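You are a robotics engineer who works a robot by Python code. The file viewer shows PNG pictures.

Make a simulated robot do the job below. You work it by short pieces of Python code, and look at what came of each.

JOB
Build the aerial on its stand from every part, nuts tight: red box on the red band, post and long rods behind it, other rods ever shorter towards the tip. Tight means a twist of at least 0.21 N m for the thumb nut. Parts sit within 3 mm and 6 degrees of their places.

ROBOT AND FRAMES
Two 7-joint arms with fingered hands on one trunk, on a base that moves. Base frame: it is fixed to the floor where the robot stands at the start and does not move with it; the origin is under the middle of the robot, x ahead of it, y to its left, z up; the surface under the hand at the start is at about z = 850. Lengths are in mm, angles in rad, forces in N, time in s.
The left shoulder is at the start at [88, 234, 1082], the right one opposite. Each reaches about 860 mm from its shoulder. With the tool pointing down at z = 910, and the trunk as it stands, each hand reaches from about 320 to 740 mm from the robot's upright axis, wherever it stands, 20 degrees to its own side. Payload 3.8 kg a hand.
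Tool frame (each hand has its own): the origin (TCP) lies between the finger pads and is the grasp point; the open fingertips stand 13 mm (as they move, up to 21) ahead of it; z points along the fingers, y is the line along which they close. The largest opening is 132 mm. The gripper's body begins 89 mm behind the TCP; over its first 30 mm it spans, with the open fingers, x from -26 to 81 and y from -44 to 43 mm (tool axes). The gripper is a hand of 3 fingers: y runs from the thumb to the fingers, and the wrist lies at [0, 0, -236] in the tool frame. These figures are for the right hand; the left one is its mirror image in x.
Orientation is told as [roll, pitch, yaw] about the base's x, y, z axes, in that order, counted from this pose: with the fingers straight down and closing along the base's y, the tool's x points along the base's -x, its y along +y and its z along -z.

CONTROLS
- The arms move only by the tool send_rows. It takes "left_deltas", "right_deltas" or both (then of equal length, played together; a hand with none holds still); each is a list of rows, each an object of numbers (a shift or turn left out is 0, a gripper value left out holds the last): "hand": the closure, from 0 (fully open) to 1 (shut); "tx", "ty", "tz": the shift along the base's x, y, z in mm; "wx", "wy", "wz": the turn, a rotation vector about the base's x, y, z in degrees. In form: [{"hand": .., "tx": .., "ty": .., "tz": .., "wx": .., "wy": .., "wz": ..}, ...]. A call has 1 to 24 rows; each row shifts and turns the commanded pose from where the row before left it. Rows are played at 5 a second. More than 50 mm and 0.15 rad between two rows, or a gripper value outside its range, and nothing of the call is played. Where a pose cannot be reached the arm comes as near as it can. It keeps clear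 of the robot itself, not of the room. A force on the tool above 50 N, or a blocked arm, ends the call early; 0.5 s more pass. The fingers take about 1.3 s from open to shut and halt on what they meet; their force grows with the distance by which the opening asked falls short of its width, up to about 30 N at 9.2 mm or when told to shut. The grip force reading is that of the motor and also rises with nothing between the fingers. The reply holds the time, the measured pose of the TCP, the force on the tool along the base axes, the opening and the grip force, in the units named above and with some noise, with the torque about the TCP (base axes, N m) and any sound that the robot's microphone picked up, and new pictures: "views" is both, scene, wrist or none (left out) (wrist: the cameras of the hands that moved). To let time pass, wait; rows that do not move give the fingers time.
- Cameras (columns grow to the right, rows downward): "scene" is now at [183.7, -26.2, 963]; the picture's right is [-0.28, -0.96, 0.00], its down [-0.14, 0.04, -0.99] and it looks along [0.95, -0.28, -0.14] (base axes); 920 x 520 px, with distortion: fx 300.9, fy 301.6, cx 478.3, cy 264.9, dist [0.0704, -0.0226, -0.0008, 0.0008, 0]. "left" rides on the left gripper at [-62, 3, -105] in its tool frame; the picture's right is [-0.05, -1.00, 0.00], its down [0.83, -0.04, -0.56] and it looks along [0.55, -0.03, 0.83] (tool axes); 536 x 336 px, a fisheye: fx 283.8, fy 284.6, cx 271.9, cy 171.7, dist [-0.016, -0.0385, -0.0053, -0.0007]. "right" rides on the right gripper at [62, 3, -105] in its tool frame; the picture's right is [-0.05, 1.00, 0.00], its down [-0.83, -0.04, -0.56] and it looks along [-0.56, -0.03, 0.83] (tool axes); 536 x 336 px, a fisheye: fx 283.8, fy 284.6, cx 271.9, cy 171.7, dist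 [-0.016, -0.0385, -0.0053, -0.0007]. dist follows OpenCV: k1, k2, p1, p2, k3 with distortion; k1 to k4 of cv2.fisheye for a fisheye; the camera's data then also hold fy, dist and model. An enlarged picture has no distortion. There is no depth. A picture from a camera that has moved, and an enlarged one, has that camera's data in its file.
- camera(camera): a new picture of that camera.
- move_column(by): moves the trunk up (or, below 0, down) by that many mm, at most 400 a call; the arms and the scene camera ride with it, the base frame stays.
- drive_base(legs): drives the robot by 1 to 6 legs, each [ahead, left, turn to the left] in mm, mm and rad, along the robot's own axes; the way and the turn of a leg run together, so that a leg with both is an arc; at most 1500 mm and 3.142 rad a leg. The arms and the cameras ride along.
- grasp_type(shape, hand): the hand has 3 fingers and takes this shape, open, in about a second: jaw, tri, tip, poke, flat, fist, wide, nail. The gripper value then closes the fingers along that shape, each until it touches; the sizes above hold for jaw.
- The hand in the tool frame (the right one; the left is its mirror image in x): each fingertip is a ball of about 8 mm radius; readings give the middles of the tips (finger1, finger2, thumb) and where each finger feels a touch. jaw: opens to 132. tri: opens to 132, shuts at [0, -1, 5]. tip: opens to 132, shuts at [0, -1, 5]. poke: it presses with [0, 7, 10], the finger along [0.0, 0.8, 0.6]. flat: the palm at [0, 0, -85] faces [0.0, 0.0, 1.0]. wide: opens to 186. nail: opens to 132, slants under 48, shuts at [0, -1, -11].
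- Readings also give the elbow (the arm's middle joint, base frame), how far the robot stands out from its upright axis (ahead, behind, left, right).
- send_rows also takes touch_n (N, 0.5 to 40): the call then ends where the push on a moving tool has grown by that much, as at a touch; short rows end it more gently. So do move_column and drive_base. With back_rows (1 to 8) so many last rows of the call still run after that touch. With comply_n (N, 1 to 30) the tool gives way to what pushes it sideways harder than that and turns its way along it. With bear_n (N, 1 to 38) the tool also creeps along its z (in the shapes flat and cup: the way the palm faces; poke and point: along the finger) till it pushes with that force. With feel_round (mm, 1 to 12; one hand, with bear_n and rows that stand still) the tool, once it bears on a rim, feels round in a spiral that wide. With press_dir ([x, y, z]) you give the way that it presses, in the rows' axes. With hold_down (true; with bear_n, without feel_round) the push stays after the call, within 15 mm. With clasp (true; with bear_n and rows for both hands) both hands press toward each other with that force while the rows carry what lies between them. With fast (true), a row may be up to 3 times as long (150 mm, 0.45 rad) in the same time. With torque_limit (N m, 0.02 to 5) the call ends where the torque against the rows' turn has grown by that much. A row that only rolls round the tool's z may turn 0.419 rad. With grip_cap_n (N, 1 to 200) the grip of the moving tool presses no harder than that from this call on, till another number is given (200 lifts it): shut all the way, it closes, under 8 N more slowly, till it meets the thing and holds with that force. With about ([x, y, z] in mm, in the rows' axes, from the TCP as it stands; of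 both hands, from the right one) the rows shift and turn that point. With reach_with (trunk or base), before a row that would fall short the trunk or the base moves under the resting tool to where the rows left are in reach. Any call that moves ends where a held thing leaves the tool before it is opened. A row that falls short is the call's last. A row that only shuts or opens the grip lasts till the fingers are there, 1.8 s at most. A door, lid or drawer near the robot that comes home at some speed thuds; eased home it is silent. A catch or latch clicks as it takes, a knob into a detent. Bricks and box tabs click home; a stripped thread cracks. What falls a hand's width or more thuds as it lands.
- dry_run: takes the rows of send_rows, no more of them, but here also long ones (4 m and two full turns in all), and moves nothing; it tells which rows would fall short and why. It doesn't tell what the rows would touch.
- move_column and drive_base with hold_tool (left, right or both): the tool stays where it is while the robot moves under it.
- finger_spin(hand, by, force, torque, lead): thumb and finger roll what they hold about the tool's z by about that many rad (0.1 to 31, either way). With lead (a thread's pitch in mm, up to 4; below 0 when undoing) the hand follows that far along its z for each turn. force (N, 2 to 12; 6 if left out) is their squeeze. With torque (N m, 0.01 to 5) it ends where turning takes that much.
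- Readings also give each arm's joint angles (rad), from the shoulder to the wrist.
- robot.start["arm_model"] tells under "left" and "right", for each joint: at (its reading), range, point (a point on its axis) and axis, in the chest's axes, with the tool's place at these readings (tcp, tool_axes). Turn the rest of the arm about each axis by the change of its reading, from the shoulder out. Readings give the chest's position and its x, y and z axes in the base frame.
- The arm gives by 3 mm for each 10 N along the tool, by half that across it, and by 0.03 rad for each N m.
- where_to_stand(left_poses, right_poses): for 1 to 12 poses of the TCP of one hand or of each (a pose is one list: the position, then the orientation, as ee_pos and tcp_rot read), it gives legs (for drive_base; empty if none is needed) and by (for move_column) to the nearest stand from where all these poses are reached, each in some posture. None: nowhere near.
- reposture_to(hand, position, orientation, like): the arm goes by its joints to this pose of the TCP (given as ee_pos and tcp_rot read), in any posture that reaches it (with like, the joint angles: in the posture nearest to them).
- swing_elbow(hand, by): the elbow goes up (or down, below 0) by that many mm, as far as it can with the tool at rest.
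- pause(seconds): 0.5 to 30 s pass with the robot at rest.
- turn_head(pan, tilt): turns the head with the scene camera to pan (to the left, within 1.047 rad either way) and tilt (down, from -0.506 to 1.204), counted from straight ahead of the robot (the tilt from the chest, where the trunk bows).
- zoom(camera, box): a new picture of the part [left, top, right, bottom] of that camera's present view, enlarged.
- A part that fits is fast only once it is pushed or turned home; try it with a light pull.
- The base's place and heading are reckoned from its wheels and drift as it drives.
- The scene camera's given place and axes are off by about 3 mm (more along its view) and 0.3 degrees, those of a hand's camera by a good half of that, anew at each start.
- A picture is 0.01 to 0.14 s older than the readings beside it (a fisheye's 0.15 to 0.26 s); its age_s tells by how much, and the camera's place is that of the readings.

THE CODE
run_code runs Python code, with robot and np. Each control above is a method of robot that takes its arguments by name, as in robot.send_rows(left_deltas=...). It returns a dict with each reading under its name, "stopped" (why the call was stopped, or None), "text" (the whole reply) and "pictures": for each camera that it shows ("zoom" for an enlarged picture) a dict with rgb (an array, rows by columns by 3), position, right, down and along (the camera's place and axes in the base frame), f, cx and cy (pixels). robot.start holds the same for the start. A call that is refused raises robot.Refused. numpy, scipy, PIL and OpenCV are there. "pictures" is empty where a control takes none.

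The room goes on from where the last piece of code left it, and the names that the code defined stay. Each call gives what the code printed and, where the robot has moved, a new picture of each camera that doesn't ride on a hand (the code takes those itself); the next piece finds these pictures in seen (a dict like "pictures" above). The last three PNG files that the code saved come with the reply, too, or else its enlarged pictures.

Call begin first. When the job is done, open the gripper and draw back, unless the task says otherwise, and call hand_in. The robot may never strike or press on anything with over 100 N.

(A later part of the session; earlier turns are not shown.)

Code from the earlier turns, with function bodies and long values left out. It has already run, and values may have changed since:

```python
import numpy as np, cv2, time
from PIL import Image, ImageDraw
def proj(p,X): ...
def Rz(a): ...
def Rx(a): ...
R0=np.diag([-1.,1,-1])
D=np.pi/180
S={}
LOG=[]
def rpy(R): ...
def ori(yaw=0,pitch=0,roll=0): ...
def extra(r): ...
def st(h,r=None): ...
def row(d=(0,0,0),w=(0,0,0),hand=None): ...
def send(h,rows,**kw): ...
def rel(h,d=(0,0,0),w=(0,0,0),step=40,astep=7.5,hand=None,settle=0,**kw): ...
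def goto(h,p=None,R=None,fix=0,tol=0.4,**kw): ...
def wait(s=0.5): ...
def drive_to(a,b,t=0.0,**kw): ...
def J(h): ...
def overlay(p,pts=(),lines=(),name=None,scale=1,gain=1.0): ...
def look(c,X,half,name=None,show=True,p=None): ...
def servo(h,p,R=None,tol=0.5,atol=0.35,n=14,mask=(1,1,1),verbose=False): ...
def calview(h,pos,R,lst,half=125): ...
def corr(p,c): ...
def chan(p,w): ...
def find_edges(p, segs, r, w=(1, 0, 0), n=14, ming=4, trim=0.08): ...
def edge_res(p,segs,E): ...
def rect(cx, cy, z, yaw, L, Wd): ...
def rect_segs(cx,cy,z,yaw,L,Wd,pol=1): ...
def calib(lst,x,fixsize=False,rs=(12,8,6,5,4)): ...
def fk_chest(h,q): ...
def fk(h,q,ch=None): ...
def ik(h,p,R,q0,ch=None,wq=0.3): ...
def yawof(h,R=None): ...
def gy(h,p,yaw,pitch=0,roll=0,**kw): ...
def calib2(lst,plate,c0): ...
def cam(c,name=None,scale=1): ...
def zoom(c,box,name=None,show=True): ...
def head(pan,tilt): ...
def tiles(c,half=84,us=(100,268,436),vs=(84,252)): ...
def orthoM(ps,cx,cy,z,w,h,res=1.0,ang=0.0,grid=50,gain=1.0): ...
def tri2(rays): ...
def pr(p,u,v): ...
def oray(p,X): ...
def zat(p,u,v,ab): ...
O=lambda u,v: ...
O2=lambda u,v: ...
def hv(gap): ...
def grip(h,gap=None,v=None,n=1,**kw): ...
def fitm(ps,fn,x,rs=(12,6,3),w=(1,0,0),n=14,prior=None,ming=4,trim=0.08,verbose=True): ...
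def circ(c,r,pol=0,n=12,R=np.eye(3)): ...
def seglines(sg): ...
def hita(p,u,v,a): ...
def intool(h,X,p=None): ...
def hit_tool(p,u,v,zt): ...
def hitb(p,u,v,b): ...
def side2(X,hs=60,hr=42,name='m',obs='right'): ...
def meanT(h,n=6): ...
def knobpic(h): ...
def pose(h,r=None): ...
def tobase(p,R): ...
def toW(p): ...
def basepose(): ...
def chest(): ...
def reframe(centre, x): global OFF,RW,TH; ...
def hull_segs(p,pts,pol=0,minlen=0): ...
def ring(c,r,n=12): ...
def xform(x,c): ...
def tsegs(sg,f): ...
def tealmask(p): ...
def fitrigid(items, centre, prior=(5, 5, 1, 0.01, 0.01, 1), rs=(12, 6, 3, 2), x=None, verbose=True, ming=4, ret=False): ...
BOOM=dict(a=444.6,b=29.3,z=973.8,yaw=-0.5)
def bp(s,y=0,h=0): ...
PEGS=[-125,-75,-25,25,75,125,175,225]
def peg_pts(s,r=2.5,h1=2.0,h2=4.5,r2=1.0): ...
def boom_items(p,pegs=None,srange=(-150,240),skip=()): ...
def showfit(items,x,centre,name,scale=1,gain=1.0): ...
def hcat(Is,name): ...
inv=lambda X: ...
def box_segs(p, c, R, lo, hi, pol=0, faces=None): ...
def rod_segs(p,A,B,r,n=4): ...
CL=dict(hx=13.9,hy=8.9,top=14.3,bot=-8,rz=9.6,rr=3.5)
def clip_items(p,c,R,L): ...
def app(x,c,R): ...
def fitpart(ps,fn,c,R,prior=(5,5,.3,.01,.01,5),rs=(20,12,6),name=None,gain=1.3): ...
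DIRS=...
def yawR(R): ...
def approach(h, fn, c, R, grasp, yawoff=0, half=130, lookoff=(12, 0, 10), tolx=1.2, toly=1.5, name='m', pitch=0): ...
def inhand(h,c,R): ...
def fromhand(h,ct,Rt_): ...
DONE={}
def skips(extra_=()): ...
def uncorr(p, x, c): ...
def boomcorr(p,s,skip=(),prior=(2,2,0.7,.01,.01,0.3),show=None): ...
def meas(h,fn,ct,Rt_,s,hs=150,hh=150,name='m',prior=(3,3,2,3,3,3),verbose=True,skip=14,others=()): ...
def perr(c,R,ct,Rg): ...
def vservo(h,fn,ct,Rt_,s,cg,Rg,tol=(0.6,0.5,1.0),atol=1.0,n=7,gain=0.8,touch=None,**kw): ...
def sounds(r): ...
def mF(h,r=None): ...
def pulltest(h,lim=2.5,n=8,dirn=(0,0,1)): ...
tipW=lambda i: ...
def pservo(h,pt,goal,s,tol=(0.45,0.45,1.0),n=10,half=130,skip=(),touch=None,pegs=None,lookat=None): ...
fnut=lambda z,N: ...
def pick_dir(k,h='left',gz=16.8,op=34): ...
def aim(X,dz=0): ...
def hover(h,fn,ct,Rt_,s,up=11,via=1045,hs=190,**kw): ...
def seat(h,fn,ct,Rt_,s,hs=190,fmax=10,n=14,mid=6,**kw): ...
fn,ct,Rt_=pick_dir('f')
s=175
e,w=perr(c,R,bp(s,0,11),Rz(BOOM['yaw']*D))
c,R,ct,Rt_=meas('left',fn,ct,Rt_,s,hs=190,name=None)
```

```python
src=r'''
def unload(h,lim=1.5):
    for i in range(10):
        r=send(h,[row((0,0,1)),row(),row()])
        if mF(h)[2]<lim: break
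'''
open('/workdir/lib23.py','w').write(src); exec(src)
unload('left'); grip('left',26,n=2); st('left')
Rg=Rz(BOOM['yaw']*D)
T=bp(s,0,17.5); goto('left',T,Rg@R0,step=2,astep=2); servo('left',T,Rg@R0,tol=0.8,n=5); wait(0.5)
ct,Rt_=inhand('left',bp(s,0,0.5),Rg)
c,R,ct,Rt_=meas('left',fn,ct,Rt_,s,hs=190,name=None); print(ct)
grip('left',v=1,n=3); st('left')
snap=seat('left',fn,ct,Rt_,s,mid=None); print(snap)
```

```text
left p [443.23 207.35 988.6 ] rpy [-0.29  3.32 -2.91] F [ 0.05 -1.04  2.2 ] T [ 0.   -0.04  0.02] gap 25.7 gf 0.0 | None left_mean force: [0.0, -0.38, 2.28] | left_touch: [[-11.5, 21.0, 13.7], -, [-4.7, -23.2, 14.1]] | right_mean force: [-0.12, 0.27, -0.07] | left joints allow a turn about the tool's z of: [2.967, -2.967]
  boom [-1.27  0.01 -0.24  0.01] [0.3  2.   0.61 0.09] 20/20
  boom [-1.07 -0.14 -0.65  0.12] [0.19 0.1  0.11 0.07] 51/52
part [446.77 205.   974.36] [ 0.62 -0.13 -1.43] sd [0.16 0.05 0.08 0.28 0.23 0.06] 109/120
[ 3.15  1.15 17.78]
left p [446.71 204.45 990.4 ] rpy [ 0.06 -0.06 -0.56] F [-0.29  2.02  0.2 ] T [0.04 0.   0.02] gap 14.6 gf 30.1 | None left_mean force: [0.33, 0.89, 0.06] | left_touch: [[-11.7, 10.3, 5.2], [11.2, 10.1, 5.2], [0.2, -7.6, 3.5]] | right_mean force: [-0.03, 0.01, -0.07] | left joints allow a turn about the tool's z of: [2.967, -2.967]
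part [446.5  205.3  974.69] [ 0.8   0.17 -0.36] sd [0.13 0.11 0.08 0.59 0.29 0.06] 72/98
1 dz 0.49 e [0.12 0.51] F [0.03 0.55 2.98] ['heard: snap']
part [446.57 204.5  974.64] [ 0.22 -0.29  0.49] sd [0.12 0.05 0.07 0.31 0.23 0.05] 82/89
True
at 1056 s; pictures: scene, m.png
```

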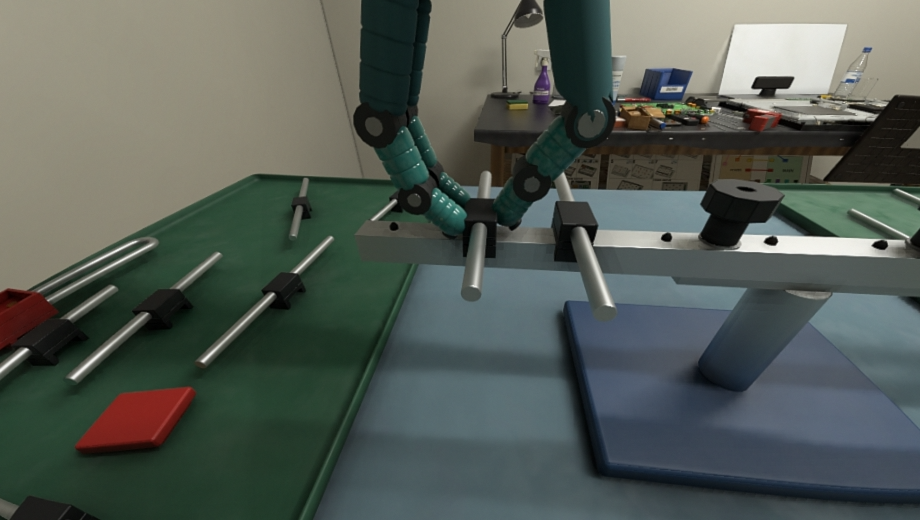

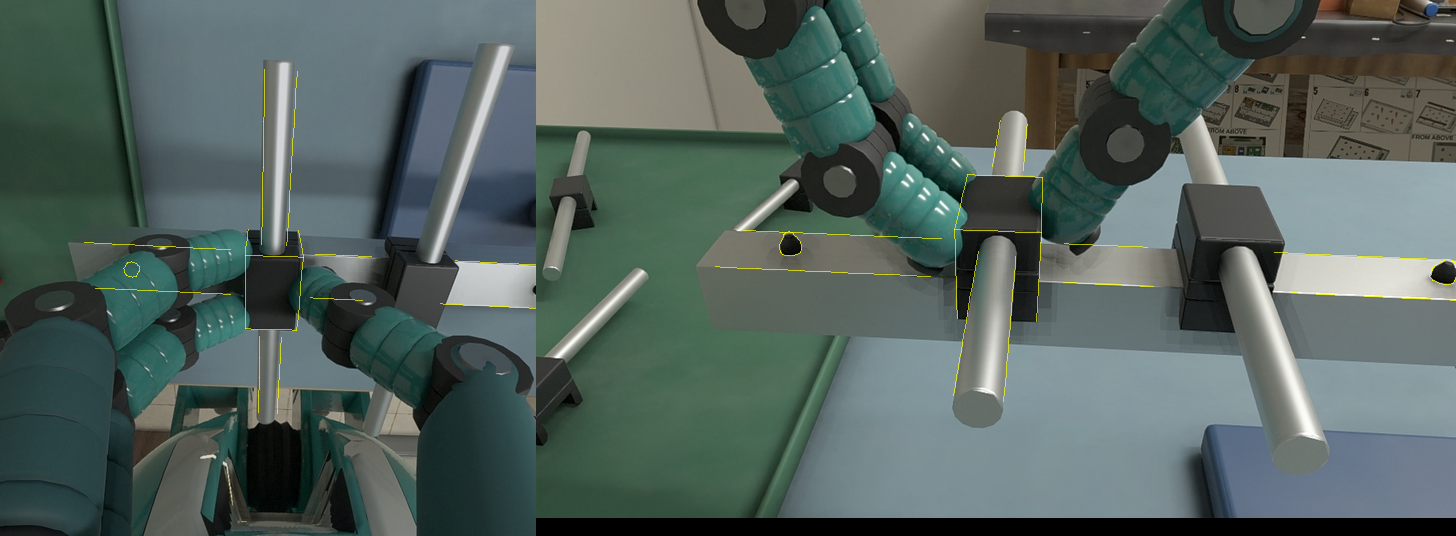

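```python
src=r'''
CL.update(top=14.75,rz=10.25); ZSEAT=861.2
def EXTRA_ITEMS(p):
    out=[]; Rg=Rz(BOOM['yaw']*D); H,W=p['rgb'].shape[:2]
    for s in DONE:
        if s not in PEGS: continue
        u,v=proj(p,bp(s,0,10))
        if -20<u<W+20 and -20<v<H+20:
            out.append((p,box_segs(p,bp(s),Rg,(-CL['hx'],-CL['hy'],CL['bot']),(CL['hx'],CL['hy'],CL['top']),faces='nobottom'),5,(.3,.5,.2)))
    return out
def release(h,s,op=30,up=50):
    ok=pulltest(h,lim=2.0); print('holds',ok)
    if ok:
        grip(h,op,n=2); rel(h,(0,0,up),step=10); DONE[s]=True
    return ok
def reloc(s=50,half=300,tilt=0.6,pan=0,name='f1',bias=(-0.7,0,0)):
    head(pan,tilt); wait(1)
    p=look('scene',bp(s),half); it=boom_items(p,pegs=[q for q in PEGS if q not in DONE],skip=skips())+EXTRA_ITEMS(p)
    x=fitrigid(it,bp(s),prior=(8,8,1,.01,.01,1),rs=(20,12,6,3,2)); showfit(it,x,bp(s),name); return x
'''
open('/workdir/lib24.py','w').write(src); exec(src)
release('left',s)
gy('left',[480,330,1060],0); gy('right',[430,-200,1110],180)
drive_to(106,100,0)
x=reloc(70)
```

```text
pull [-0.08  2.33  1.03] []
  pull [-0.13  2.5   0.23] []
  pull [ 1.98  2.83 -0.12] []
  pull [1.64 2.44 0.11] []
  pull [ 2.03  2.53 -2.32] []
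holds True
base [104.66  96.35  -0.  ] None 
fit [-0.85 -1.54 -0.76  0.   -0.    0.19] sd [0.11 0.06 0.07 0.01 0.01 0.04] med 0.26 in 151/160
at 1070 s; pictures: scene, f1.png
```

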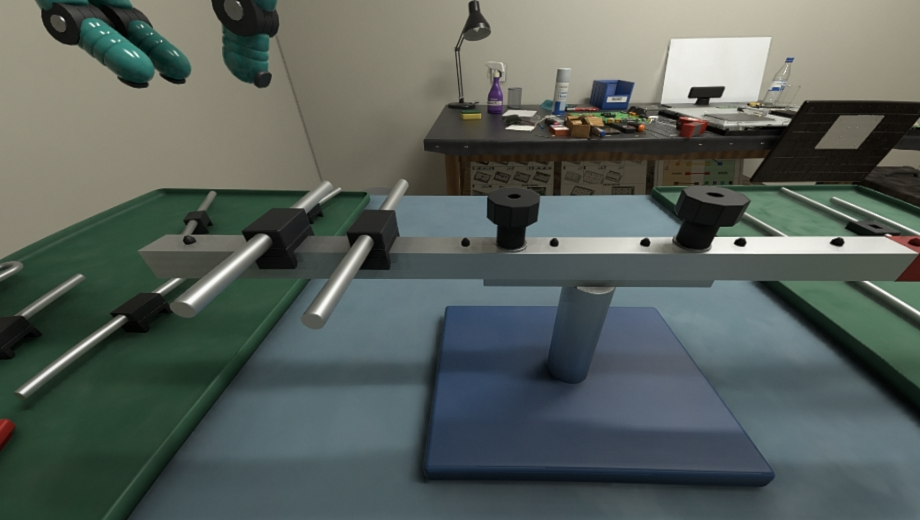

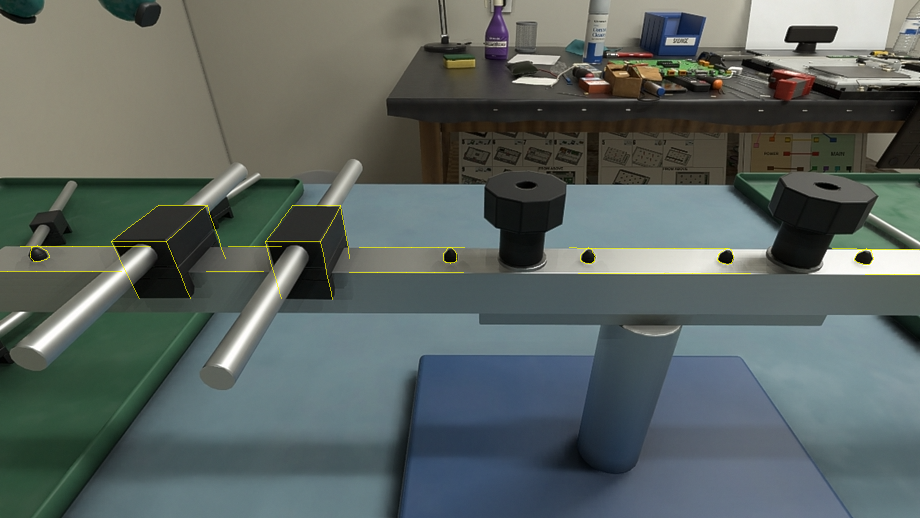

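```python
reframe(bp(70),[-0.3,-1.5,0,0,0,0.05])
src=r'''
def pick_dir(k,h='left',gz=17.6,op=34,gx=0.0,yawoff=0):
    d=DIRS[k]; c=np.array([*d['c'],ZSEAT]); R=Rz(d['yaw']*D); fn=lambda p,c,R:clip_items(p,c,R,d['L'])
    grip(h,op,grip_cap_n=200); yw=d['yaw']+yawoff; G=c+R@[gx,0,0]
    P=pose(h)[0]; gy(h,[G[0]*0.8+0.2*P[0],G[1]*0.8+0.2*P[1],1040],yw)
    gy(h,G+[0,0,90],yw); gy(h,G+[0,0,44],yw,step=20); wait(0.7)
    z=look(h,G+Rz(yw*D)@[12,0,10],130); c,R=fitpart([z],fn,c,R,prior=(5,5,.05,.01,.01,5),rs=(24,16,10,6),name='a0')
    out=approach(h,fn,c,R,(gx,0,gz),yawoff=yawoff,name='a1',lookoff=(12+(gx if yawoff==0 else -gx)*0.7,0,10))
    if out is None: return None
    c,R=out; ct,Rt_=inhand(h,c,R)
    grip(h,v=1,n=3); st(h)
    rel(h,(0,0,30),step=6); wait(0.5)
    c,R=fromhand(h,ct,Rt_); z=look(h,(c+pose(h)[0])/2+Rz(yw*D)@[12,0,0],130)
    c,R=fitpart([z],fn,c+[0,0,1],R,prior=(3,3,.3,.3,1,3),name='a2'); ct,Rt_=inhand(h,c,R); print(ct)
    hcat([Image.open(n+'.png') for n in('a0','a1','a2')],'pick')
    import os; [os.remove(n+'.png') for n in('a0','a1','a2')]
    return fn,ct,Rt_
def approach(h,fn,c,R,grasp,yawoff=0,half=130,lookoff=(12,0,10),tolx=1.2,toly=1.5,name='m',pitch=0):
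    yaw=yawR(R)+yawoff; Rt=ori(yaw,pitch); T=c+R@np.array(grasp,float)
    goto(h,T+[0,0,20],Rt,step=10); servo(h,T+[0,0,20],Rt,tol=1.0,n=4)
    r=goto(h,T,Rt,step=4,touch_n=3)
    if r.get('stopped'): st(h); return None
    for i in range(6):
        wait(0.5); z=look(h,c+Rz(yaw*D)@np.array(lookoff),half)
        c,R=fitpart([z],fn,c,R,rs=(12,6),name=name,prior=(5,5,.03,.01,.01,5))
        T=c+R@np.array(grasp,float); e=Rz(-yaw*D)@(T-pose(h)[0]); ey=(yawR(R)+yawoff-yawof(h)+180)%360-180; print(' err',e,round(ey,2))
        if (abs(e[0])<tolx and abs(e[1])<toly and abs(e[2])<0.7 and abs(ey)<1.0) or i==5: break
        rel(h,0.7*(T-pose(h)[0]),(0,0,0.8*ey),settle=1)
    return c,R
'''
open('/workdir/lib25.py','w').write(src); exec(src)
fn,ct,Rt_=pick_dir('e')
```

```text
part [684.57 477.51 861.2 ] [-0.   -0.   27.52] sd [0.14 0.09 0.05 0.01 0.01 0.13] 33/47
part [684.2  478.27 861.2 ] [-0.   -0.   28.63] sd [0.13 0.09 0.03 0.01 0.01 0.11] 23/39
 err [-0.95  1.09 -1.3 ] 0.82
part [683.41 476.84 861.2 ] [-0.   -0.   28.99] sd [0.11 0.09 0.03 0.01 0.01 0.11] 28/41
 err [-2.37 -0.21 -0.  ] 0.61
part [684.84 479.21 861.2 ] [-0.   -0.   28.83] sd [0.12 0.09 0.03 0.01 0.01 0.12] 29/38
 err [1.54 1.42 0.1 ] 0.05
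part [684.92 479.16 861.2 ] [-0.   -0.   28.77] sd [0.12 0.08 0.03 0.01 0.01 0.12] 30/41
 err [1.61 1.44 0.1 ] -0.01
part [685.07 477.48 861.2 ] [-0.   -0.   28.67] sd [0.12 0.09 0.03 0.01 0.01 0.12] 27/40
 err [-0.05 -1.6  -0.7 ] -0.11
part [683.97 477.56 861.2 ] [-0.   -0.   28.84] sd [0.11 0.09 0.03 0.01 0.01 0.13] 27/40
 err [-0.19  0.39  0.2 ] 0.06
left p [684.35 477.21 878.5 ] rpy [ 0.   -0.63 28.78] F [-0.81 -0.71  0.9 ] T [-0.01  0.01  0.  ] gap 14.7 gf 30.5 | None left_mean force: [-0.05, -0.02, 0.21] | left_touch: [[-10.2, 10.0, 5.0], [12.6, 9.8, 5.3], [-0.6, -8.0, 3.5]] | right_mean force: [0.16, 0.15, -0.11] | left joints allow a turn about the tool's z of: [2.094, -3.84]
part [685.78 477.1  892.31] [-1.37 -2.06 28.5 ] sd [0.21 0.12 0.28 0.28 0.56 0.06] 47/56
[-0.64 -0.61 16.6 ]
at 1086 s; pictures: scene, pick.png
```

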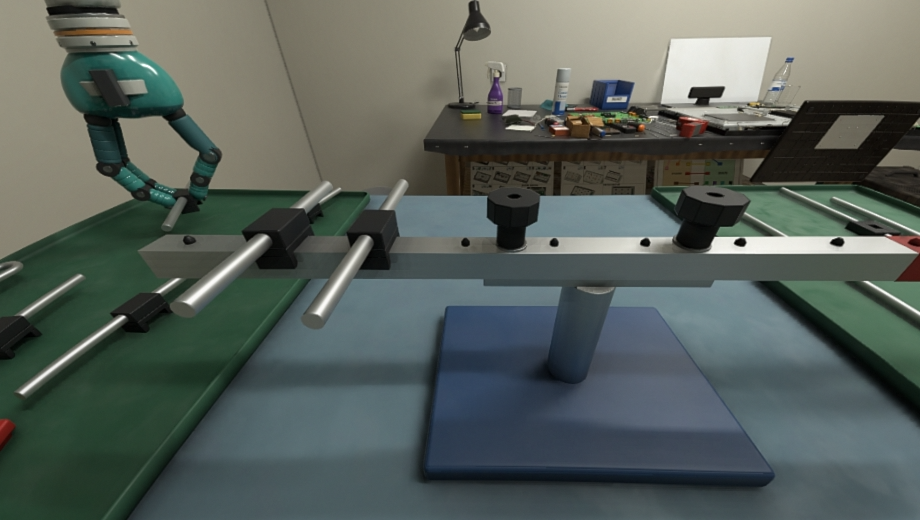

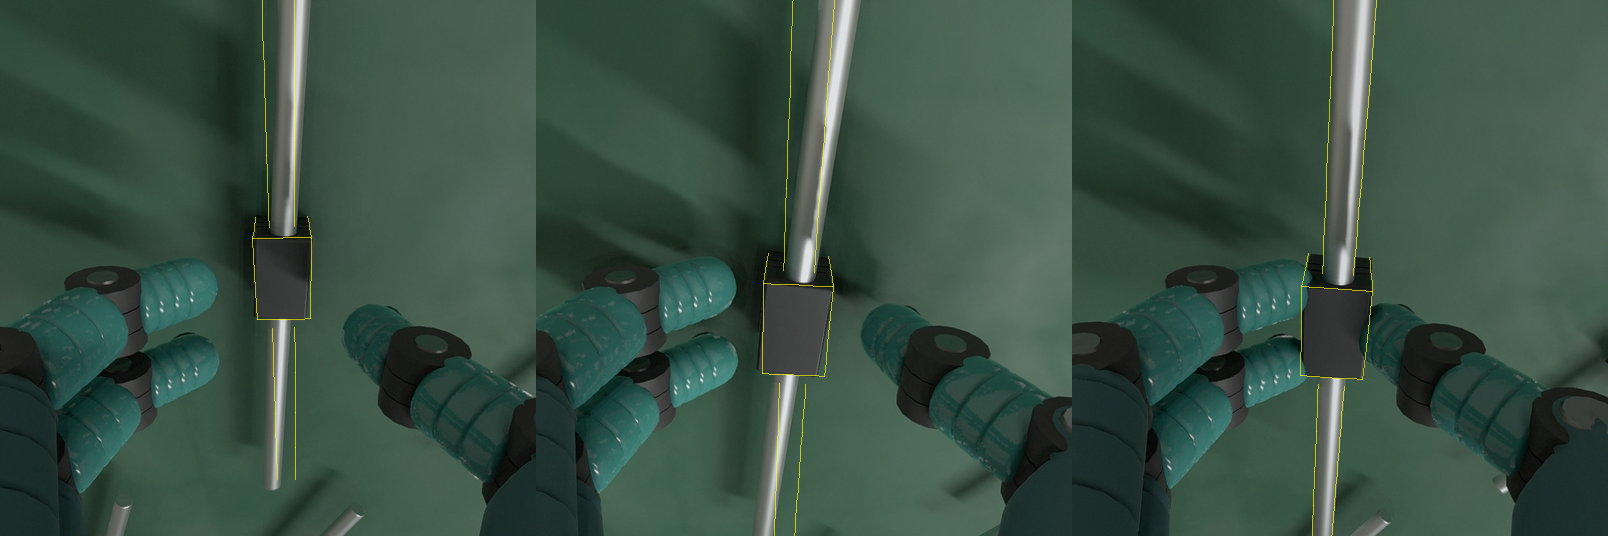

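```python
src=r'''
def clip_items(p,c,R,L):
    c=np.array(c,float); sg=box_segs(p,c,R,(-CL['hx'],-CL['hy'],CL['bot']),(CL['hx'],CL['hy'],CL['top']),pol=0,faces='nobottom')
    o=R.T@(p['position']-c); rs=[]
    for s in(1,-1):
        x0=16 if s*o[0]>-14 else 16+(abs(o[0])-14)*5.5/max(o[2]-14,10)+2
        if x0<L/2-6: rs+=rod_segs(p,c+R@[s*x0,0,CL['rz']],c+R@[s*(L/2-2),0,CL['rz']],3.8)
    rs=[(a,b,cc,1) for a,b,cc,_ in rs]
    return [(p,sg,8,(.3,.5,.2)),(p,rs,3,(2,-2,0))]
'''
open('/workdir/lib26.py','w').write(src); exec(src)
s=-125
Rt_=Rx(0)@np.diag([-1.,1,-1]); ct=np.array([-0.6,-0.6,15.5])
gy('right',[430,-330,1110],180)
c,R,ct,Rt_=hover('left',fn,ct,Rt_,s,hs=150,name='m0'); print(ct,J('left'))
```

```text
part [442.1  -97.81 990.23] [-2.79  0.64 -0.91] sd [0.1  0.08 0.07 0.43 0.11 0.11] 56/69
   e [ 0.88  2.62 -5.03] w [ 2.78 -0.68  0.25] F [-0.28 -0.1  -0.1 ]
part [441.78 -95.55 987.1 ] [-0.26  0.25 -0.85] sd [0.1  0.08 0.08 0.44 0.11 0.12] 62/74
   e [ 1.2   0.36 -1.9 ] w [ 0.26 -0.25  0.2 ] F [ 0.44  0.26 -0.5 ]
part [442.69 -94.73 985.39] [ 2.21  0.08 -0.81] sd [0.11 0.08 0.08 0.42 0.1  0.11] 67/79
   e [ 0.29 -0.46 -0.19] w [-2.21 -0.05  0.16] F [ 0.68 -0.71 -0.6 ]
part [442.87 -96.08 985.73] [ 4.98 -0.59 -0.53] sd [0.11 0.11 0.09 0.59 0.12 0.11] 51/70
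   e [ 0.11  0.89 -0.53] w [-4.98  0.65 -0.14] F [-0.43 -0.58 -0.2 ]
part [443.09 -95.   984.75] [-2.76  0.44 -0.59] sd [0.1  0.1  0.08 0.48 0.12 0.11] 66/79
   e [-0.11 -0.19  0.45] w [ 2.75 -0.47 -0.07] F [-0.57 -0.2  -0.6 ]
part [443.34 -95.83 984.72] [-0.42  0.   -0.54] sd [0.09 0.08 0.07 0.43 0.11 0.11] 59/77
   e [-0.36  0.63  0.48] w [ 0.42 -0.   -0.11] F [ 0.19 -0.25 -0.2 ]
part [442.21 -94.4  985.18] [-1.55  0.23 -0.51] sd [0.12 0.09 0.09 0.5  0.12 0.11] 60/69
   e [ 0.77 -0.8   0.02] w [ 1.55 -0.25 -0.14] F [-0.54  0.34 -0.1 ]
[-0.68 -1.56 13.71] [ 1.89  0.09 -1.28  1.33 -1.46  1.55  0.05]
at 1104 s; pictures: scene, m0.png
```

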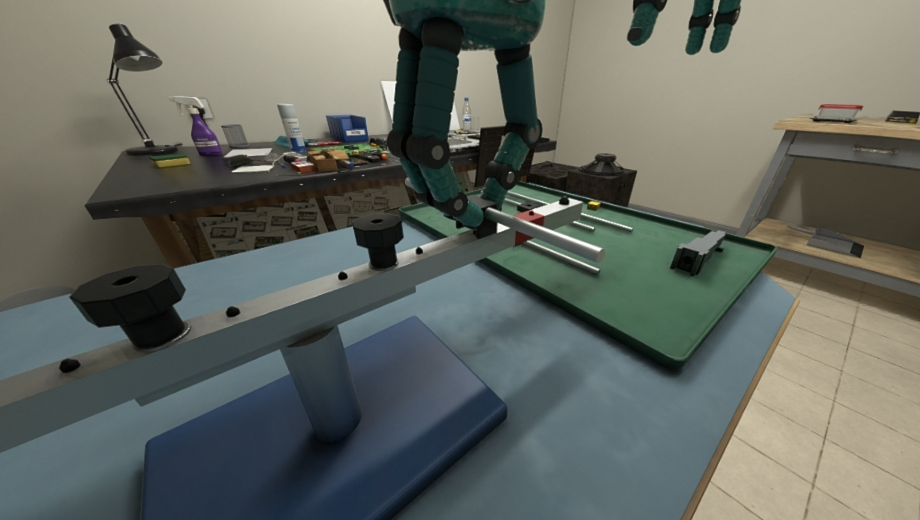

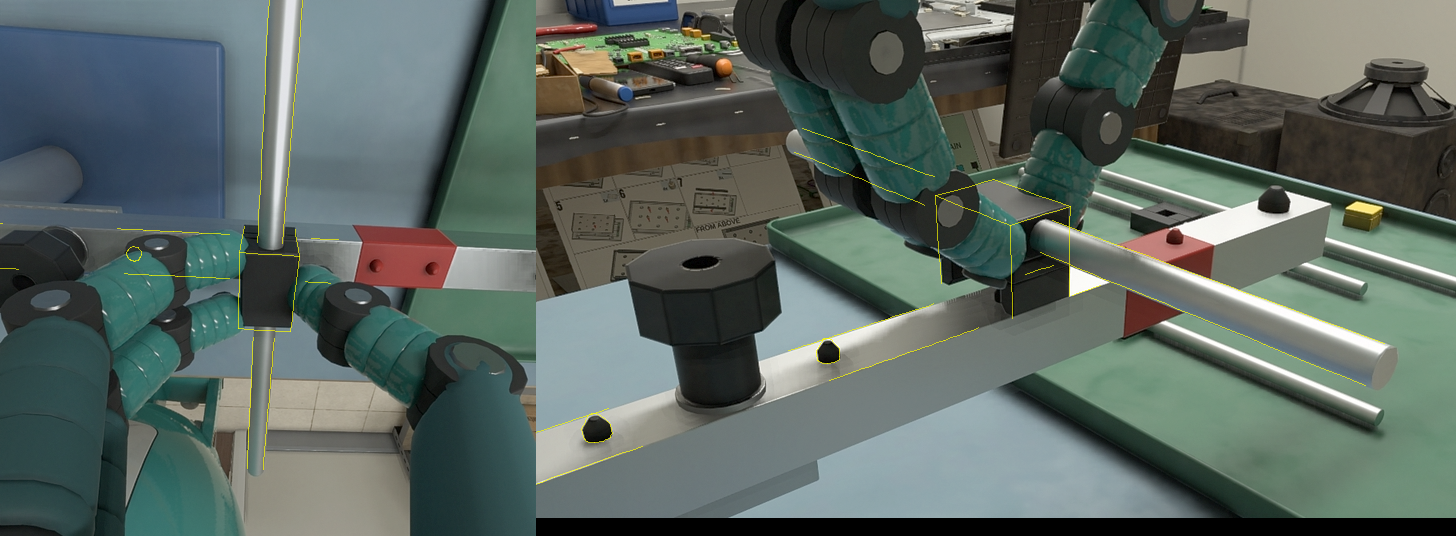

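```python
src=r'''
REDFREE=True; POSTFREE=True
def EXTRA_ITEMS(p):
    out=[]; Rg=Rz(BOOM['yaw']*D); H,W=p['rgb'].shape[:2]
    vis=lambda X,m=20:(lambda q:-m<q[0]<W+m and -m<q[1]<H+m)(proj(p,X))
    for s in DONE:
        if s in PEGS and vis(bp(s,0,10)):
            out.append((p,box_segs(p,bp(s),Rg,(-CL['hx'],-CL['hy'],CL['bot']),(CL['hx'],CL['hy'],CL['top']),faces='nobottom'),5,(.3,.5,.2)))
    if REDFREE and vis(bp(-178)):
        out.append((p,[(bp(s,-9),bp(s,9),bp(-178),1) for s in(-160.1,-195.9)],10,(1,-1,0)))
    if POSTFREE and vis(bp(-230)):
        out.append((p,[(bp(s0,y),bp(s0+12,y),bp(s0+6,0),0) for y in(-9,9) for s0 in(-254,-222,-210)],3,(1,0,0)))
    return out
def seat(h,fn,ct,Rt_,s,hs=190,fmax=8,n=14,mid=6,**kw):
    Rg=Rz(BOOM['yaw']*D)
    if mid is not None:
        r=rel(h,(0,0,-5),step=1,settle=2,touch_n=3)
        c,R,ct,Rt_=vservo(h,fn,ct,Rt_,s,bp(s,0,mid),Rg,hs=hs,touch=3,tol=(0.9,0.6,1.5),atol=2.0,name=None,**kw)
    snap=False
    for i in range(n):
        r=send(h,[row((0,0,-1)),row(),row(),row()]); F=mF(h); snap=snap or any('snap' in l or 'click' in l for l in sounds(r))
        if F[2]>1.5 or snap: print(i,'F',F,sounds(r))
        if F[2]>fmax or snap: break
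    c,R,ct,Rt_=meas(h,fn,ct,Rt_,s,hs=hs,verbose=False,**kw); print('snap',snap,'off',c-bp(s),'ct',ct,S.get(h+'_touch'))
    return snap,c,R,ct,Rt_
'''
open('/workdir/lib27.py','w').write(src); exec(src)
c,R,ct,Rt_=meas('left',fn,ct,Rt_,s,hs=150,prior=(3,3,2,1,2,3),name=None)
c,R,ct,Rt_=vservo('left',fn,ct,Rt_,s,bp(s,0,11),Rg,hs=150,prior=(3,3,2,1,2,3),atol=1.5,name='m0'); print(rpy(pose('left')[1]))
```

```text
boom [ 1.25  1.05 -0.13  0.03] [0.2  0.2  0.43 0.08] 39/39
  boom [-0.47  0.25 -0.49  0.25] [0.21 0.1  0.12 0.05] 64/66
part [443.36 -95.38 984.69] [-0.9   0.05 -0.56] sd [0.1  0.08 0.07 0.4  0.11 0.12] 63/77
part [443.32 -95.35 984.71] [-0.79  0.07 -0.56] sd [0.1  0.08 0.07 0.39 0.11 0.11] 67/81
   e [-0.34  0.16  0.49] w [ 0.78 -0.08 -0.09] F [-0.54  0.34 -0.1 ]
[-0.86 -0.34 -0.27]
at 1104 s; pictures: m0.png
```

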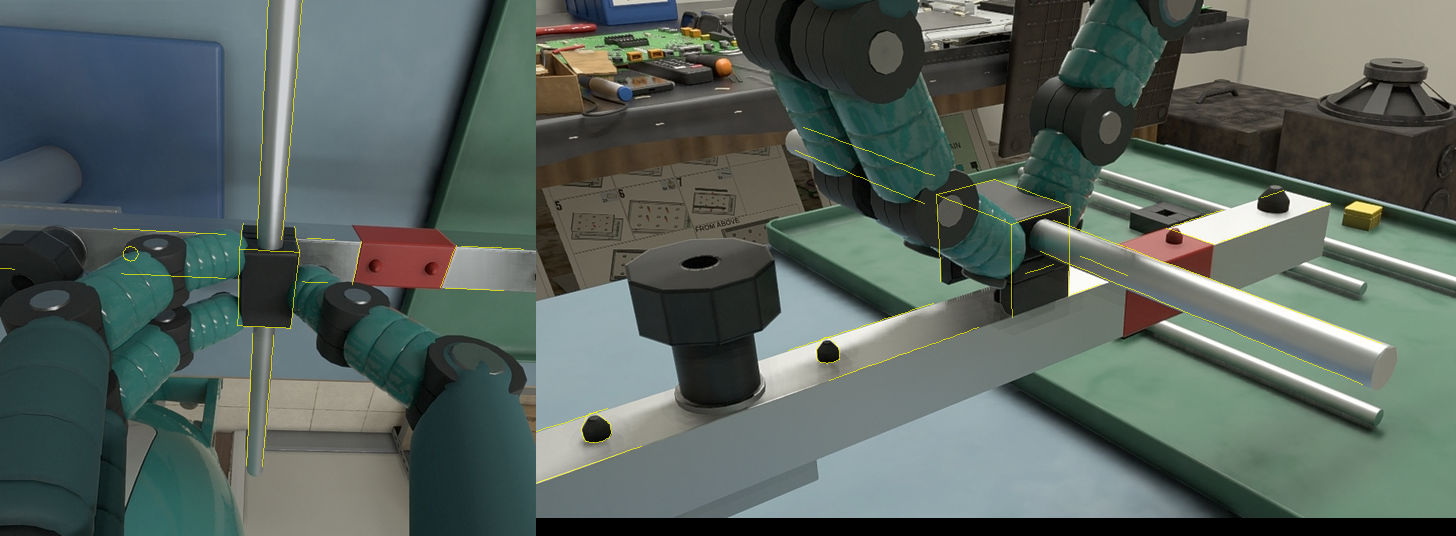

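```python
KW=dict(prior=(3,3,2,1,2,3))
snap,c,R,ct,Rt_=seat('left',fn,ct,Rt_,s,hs=150,**KW)
if snap: release('left',s)
```

```text
part [442.68 -95.38 979.11] [-0.65 -0.19 -0.61] sd [0.09 0.08 0.07 0.4  0.1  0.1 ] 63/75
   e [0.3  0.18 1.09] w [ 0.65  0.18 -0.04] F [-0.2  -0.92  0.2 ]
6 F [-0.05 -0.18  2.84] ['heard: snap']
part [443.04 -94.91 974.2 ] [-0.37 -0.25 -0.59] sd [0.09 0.08 0.07 0.42 0.12 0.11] 63/81
snap True off [0.06 0.28 0.  ] ct [-1.3  -0.55 14.38] [[-11.9, 8.5, 3.4], [12.1, 9.4, 3.9], [-0.1, -8.9, 4.4]]
  pull [ 0.05 -0.52  0.98] []
  pull [ 1.08  1.26 -0.01] []
  pull [ 1.82  2.02 -2.29] []
holds True
at 1119 s; pictures: scene, m.png
```

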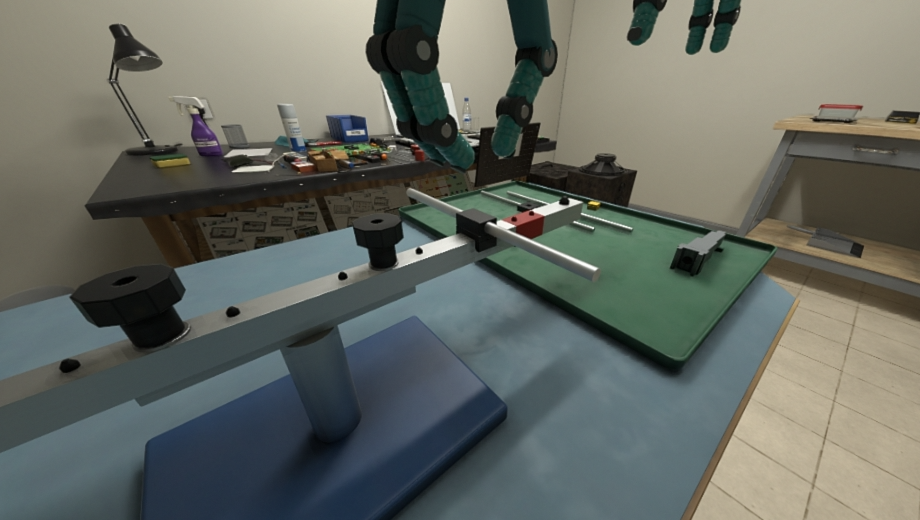

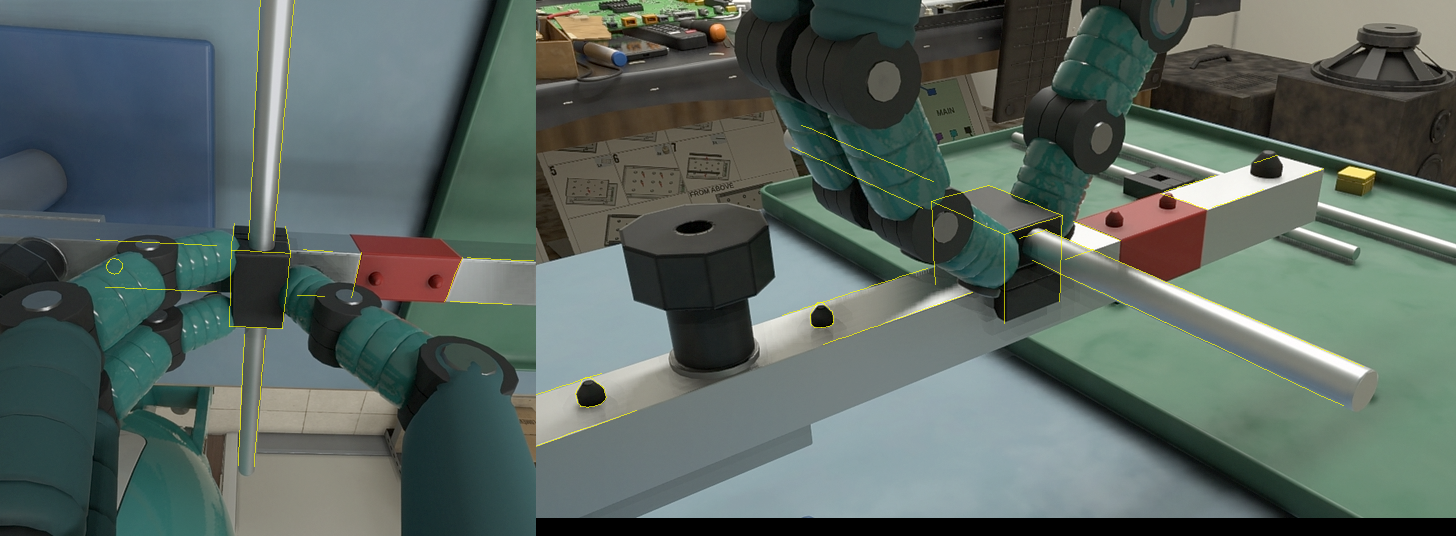

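```python
src=r'''
FLIP=0
def RG(): return Rz((BOOM['yaw']+FLIP)*D)
def hover(h,fn,ct,Rt_,s,up=11,via=1045,hs=190,lat=0,**kw):
    Rg=RG()
    P=pose(h)[0]; rel(h,(0,0,max(0,via-P[2])),step=25)
    Rt=Rg@Rt_.T; T=bp(s+lat,0,up+4)-Rt@ct
    if abs(yawof(h,Rt)-yawof(h))>100:
        gy(h,[600,330 if h=='left' else -250,via],(yawof(h,Rt)+yawof(h))/2,step=30,astep=6); goto(h,[560,(T[1]+(330 if h=='left' else -250))/2,via],Rt,step=30,astep=6)
    goto(h,[T[0],T[1],max(via,T[2]+10)],Rt,step=30); aim(bp(s),0.1); goto(h,T,Rt,step=8,touch_n=3); wait(0.7)
    return vservo(h,fn,ct,Rt_,s,bp(s+lat,0,up),Rg,hs=hs,**kw)
def seat(h,fn,ct,Rt_,s,hs=190,fmax=8,n=14,mid=6,**kw):
    Rg=RG()
    if mid is not None:
        r=rel(h,(0,0,-5),step=1,settle=2,touch_n=2.5)
        c,R,ct,Rt_=vservo(h,fn,ct,Rt_,s,bp(s,0,mid),Rg,hs=hs,touch=2.5,tol=(0.9,0.6,1.5),atol=2.0,name=None,**kw)
    snap=False
    for i in range(n):
        r=send(h,[row((0,0,-1)),row(),row(),row()]); F=mF(h); snap=snap or any('snap' in l or 'click' in l for l in sounds(r))
        if F[2]>1.0 or snap: print(i,'F',F,sounds(r))
        if F[2]>fmax or snap: break
    c,R,ct,Rt_=meas(h,fn,ct,Rt_,s,hs=hs,verbose=False,**kw); print('snap',snap,'off',c-bp(s),'ct',ct,S.get(h+'_touch'))
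    return snap,c,R,ct,Rt_
'''
open('/workdir/lib28.py','w').write(src); exec(src)
fn,ct,Rt_=pick_dir('g',gz=14.5,op=28,gx=-40)
```

```text
part [721.29 347.02 861.2 ] [  0.     0.   -10.35] sd [0.06 0.1  0.05 0.01 0.01 0.14] 48/62
part [720.37 346.55 861.2 ] [  0.    0.  -10.8] sd [0.06 0.07 0.03 0.01 0.01 0.1 ] 31/42
 err [-1.46 -0.27 -0.3 ] -0.39
part [720.9  347.04 861.2 ] [  0.     0.   -10.52] sd [0.06 0.07 0.03 0.01 0.01 0.09] 35/48
 err [-1.07 -0.02 -0.3 ] 0.4
left p [682.63 354.18 875.9 ] rpy [  0.06  -0.34 -10.92] F [ 0.45 -0.37 -0.1 ] T [-0.02  0.    0.02] gap 4.8 gf 29.9 | None left_mean force: [-0.02, 0.06, 0.12] | left_touch: [[-10.4, 4.8, 3.1], [12.6, 5.0, 2.3], [0.1, -3.4, 1.9]] | right_mean force: [0.08, 0.14, -0.13] | left joints allow a turn about the tool's z of: [1.745, -4.189]
part [720.59 345.45 892.33] [ -0.81   3.35 -12.12] sd [0.06 0.08 0.23 0.28 0.39 0.08] 51/60
[-39.4   -0.36  13.61]
at 1135 s; pictures: scene, pick.png
```

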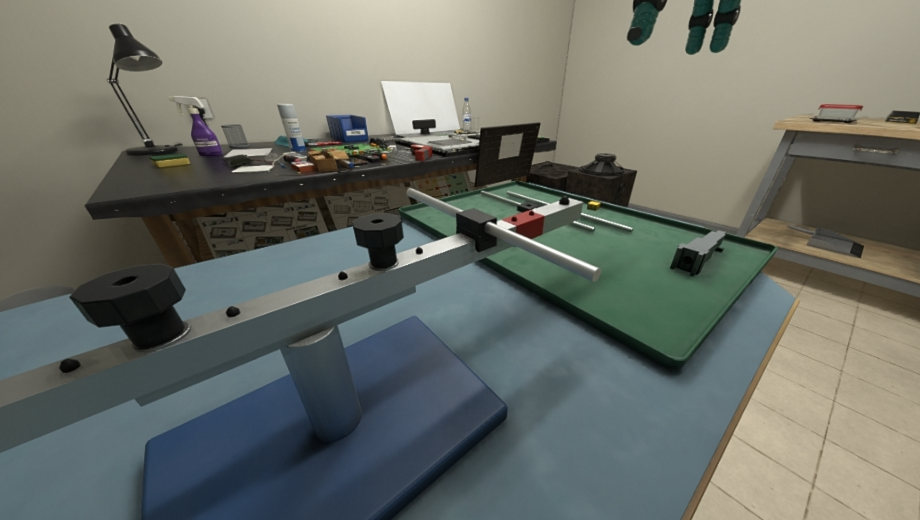

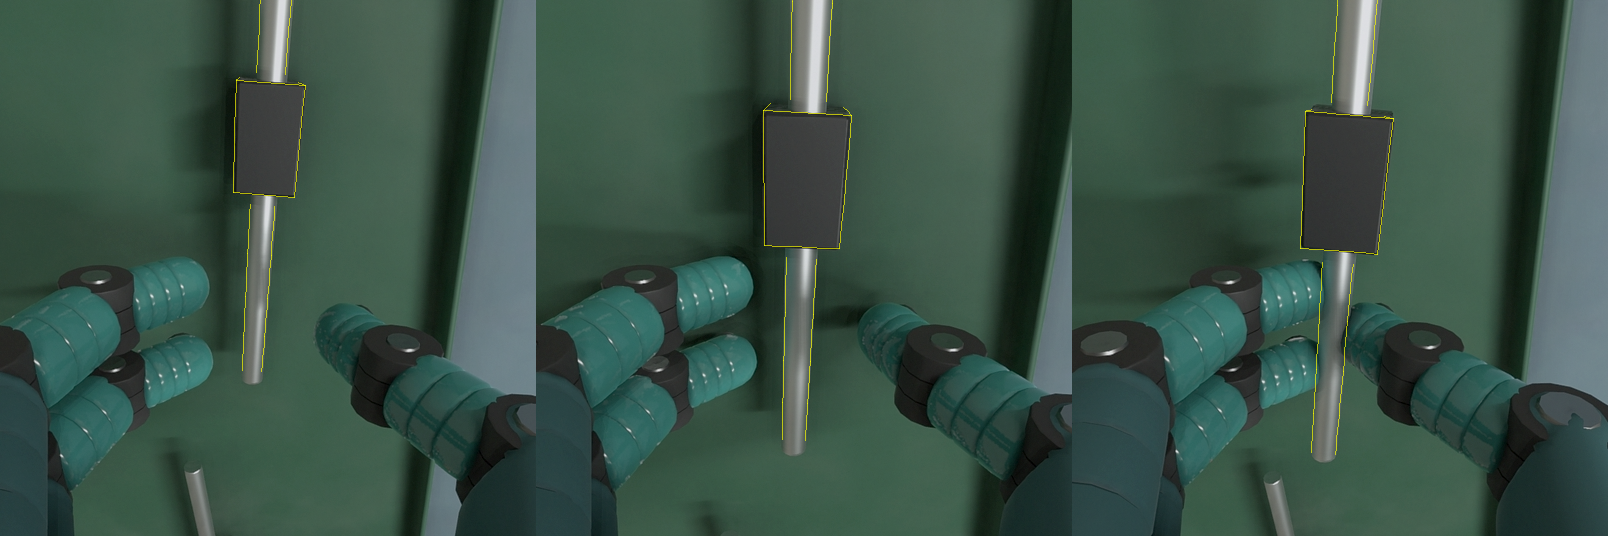

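```python
FLIP=180; s=25
Rt_=np.diag([-1.,1,-1])@Rz(-1.2*D)
KW=dict(prior=(3,3,2,3,2,3))
c,R,ct,Rt_=hover('left',fn,ct,Rt_,s,up=30,lat=-8,hs=170,name='m0',tol=(1.5,1.5,2),atol=1.5,**KW); print(ct,rpy(pose('left')[1]),J('left'))
```

```text
STOPPED stopped in row 6 (left hand): the held thing left the tool; the commanded pose is now the measured one left joints allow a turn about the tool's z of: [4.189, -1.745] | heard: thud | stopped in row 6 (left hand): the held thing left the tool; the commanded pose is now the measured one
part [ 445.89   46.36 1004.79] [  -5.6     0.52 -179.06] sd [0.11 0.11 0.15 0.59 0.5  0.37] 29/34
   e [-1.3   0.44 -0.59] w [-5.6   0.51 -1.61] F [-0.48  0.15  0.6 ]
part [ 446.1    46.98 1003.18] [ -4.77   1.07 179.97] sd [0.1  0.1  0.11 0.57 0.41 0.29] 37/43
   e [-1.51 -0.18  1.02] w [-4.76  1.1  -0.66] F [-0.26  0.12  0.4 ]
part [ 446.18   47.79 1004.61] [  1.79   1.05 179.24] sd [0.13 0.08 0.18 0.52 0.55 0.33] 26/33
   e [-1.58 -0.99 -0.41] w [1.81 1.03 0.12] F [ 0.04 -0.41 -0.4 ]
part [ 447.31   44.73 1003.88] [ -0.8    5.07 178.95] sd [0.09 0.22 0.15 0.74 0.42 0.39] 35/40
   e [-2.72  2.07  0.32] w [-0.72  5.08  0.36] F [ 0.16  0.16 -0.3 ]
part [ 448.01   46.77 1003.47] [ -4.38   1.61 177.26] sd [0.08 0.11 0.13 0.58 0.41 0.24] 35/39
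   e [-3.42  0.03  0.73] w [-4.33  1.74  2.03] F [ 0.8  -0.46  0.  ]
part [ 448.25   45.53 1002.56] [ -0.12   2.2  176.99] sd [0.07 0.13 0.15 0.56 0.39 0.28] 31/40
   e [-3.66  1.27  1.64] w [-0.05  2.2   2.35] F [0.28 0.1  0.1 ]
part [ 448.32   47.52 1002.91] [ -1.46   1.74 177.32] sd [0.07 0.09 0.15 0.52 0.41 0.28] 30/35
   e [-3.72 -0.73  1.29] w [-1.41  1.78  2.01] F [-0.87  0.65 -0.9 ]
[-26.1   -3.58  17.69] [  10.08   -7.62 -178.35] [ 2.05  0.65 -1.67  1.73 -1.    1.1   2.93]
at 1174 s; pictures: scene, m0.png
```

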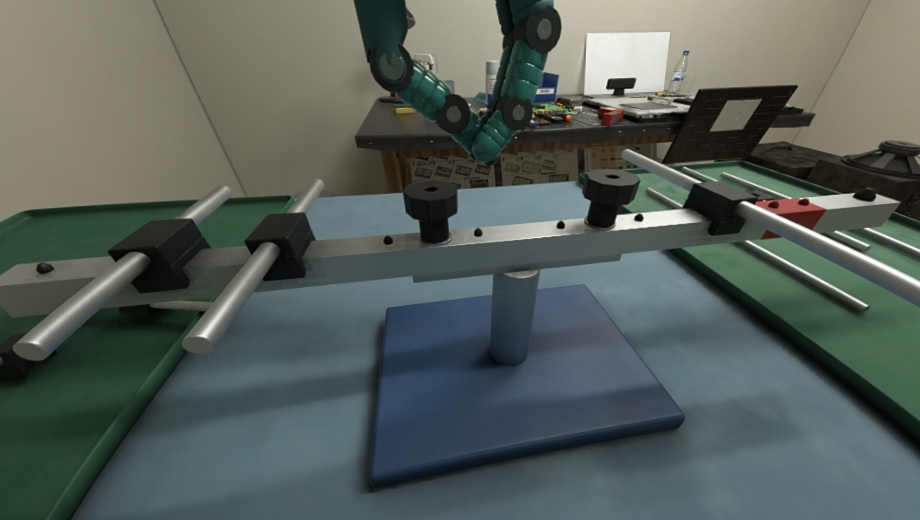

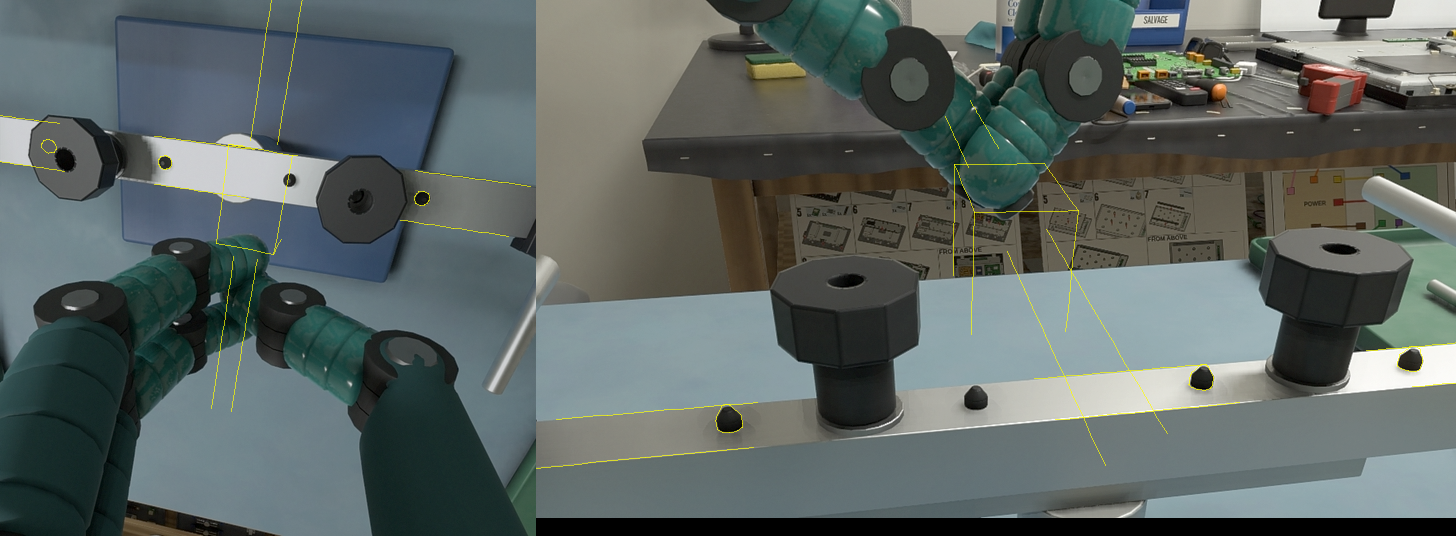

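```python
i0=[i for i,r in enumerate(LOG) if r.get('stopped') and 'left the tool' in r['stopped']][-1]
for r in LOG[i0-4:i0+1]: print(r['time_s'],pose('left',r)[0],rpy(pose('left',r)[1]),r['left_finger_gap'],r['left_finger_force'],r['left_fingertips'],r.get('left_touch'))
rel('left',(0,0,50),step=15); gy('left',[560,300,1070],90); grip('left',v=0); gy('left',[600,400,1040],0,-30); wait(1)
p=cam('left'); t4=[p]+tiles('left',half=66,us=(140,268,396),vs=(66,170,270))
orthoM(t4,580,400,868,400,400,res=0.4,gain=1.4).save('o1.png')
head(0.6,0.7)
```

```text
1134.2 [681.94 353.41 905.6 ] [  0.06  -0.34 -10.92] 4.8 30.1 [[-12.2, 9.0, 5.3], [11.8, 10.0, 4.1], [-0.7, -8.7, 2.8]] [[-11.0, 4.5, 3.6], [12.2, 4.7, 2.7], [0.4, -2.1, 1.8]]
1134.7 [681.88 353.28 905.7 ] [  0.06  -0.34 -10.92] 4.8 29.8 [[-12.2, 9.0, 5.3], [11.8, 10.0, 4.1], [-0.7, -8.7, 2.8]] [[-11.1, 5.3, 2.3], [12.1, 5.4, 1.7], [0.2, -2.7, 2.6]]
1136.3 [ 684.47  353.77 1044.4 ] [ -0.06  -0.34 -10.92] 4.9 29.6 [[-12.2, 9.0, 5.3], [11.8, 10.0, 4.1], [-0.7, -8.7, 2.8]] [[-10.5, 5.4, 3.2], [12.0, 5.0, 1.6], [-0.5, -3.0, 3.2]]
1139.8 [ 596.57  330.28 1045.1 ] [-0.4   0.06 84.82] 4.9 29.8 [[-12.2, 9.0, 5.3], [11.8, 10.0, 4.1], [-0.7, -8.7, 2.8]] [[-11.1, 5.2, 3.0], [12.1, 4.2, 1.6], [-0.1, -2.5, 1.4]]
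1141.3 [ 586.99  294.42 1045.7 ] [  0.     0.29 108.71] 0.0 23.6 [[-12.0, 3.4, 4.6], [12.0, 4.4, 5.5], [-0.2, -3.8, 3.9]] None
at 1188 s; pictures: scene, o1.png
```

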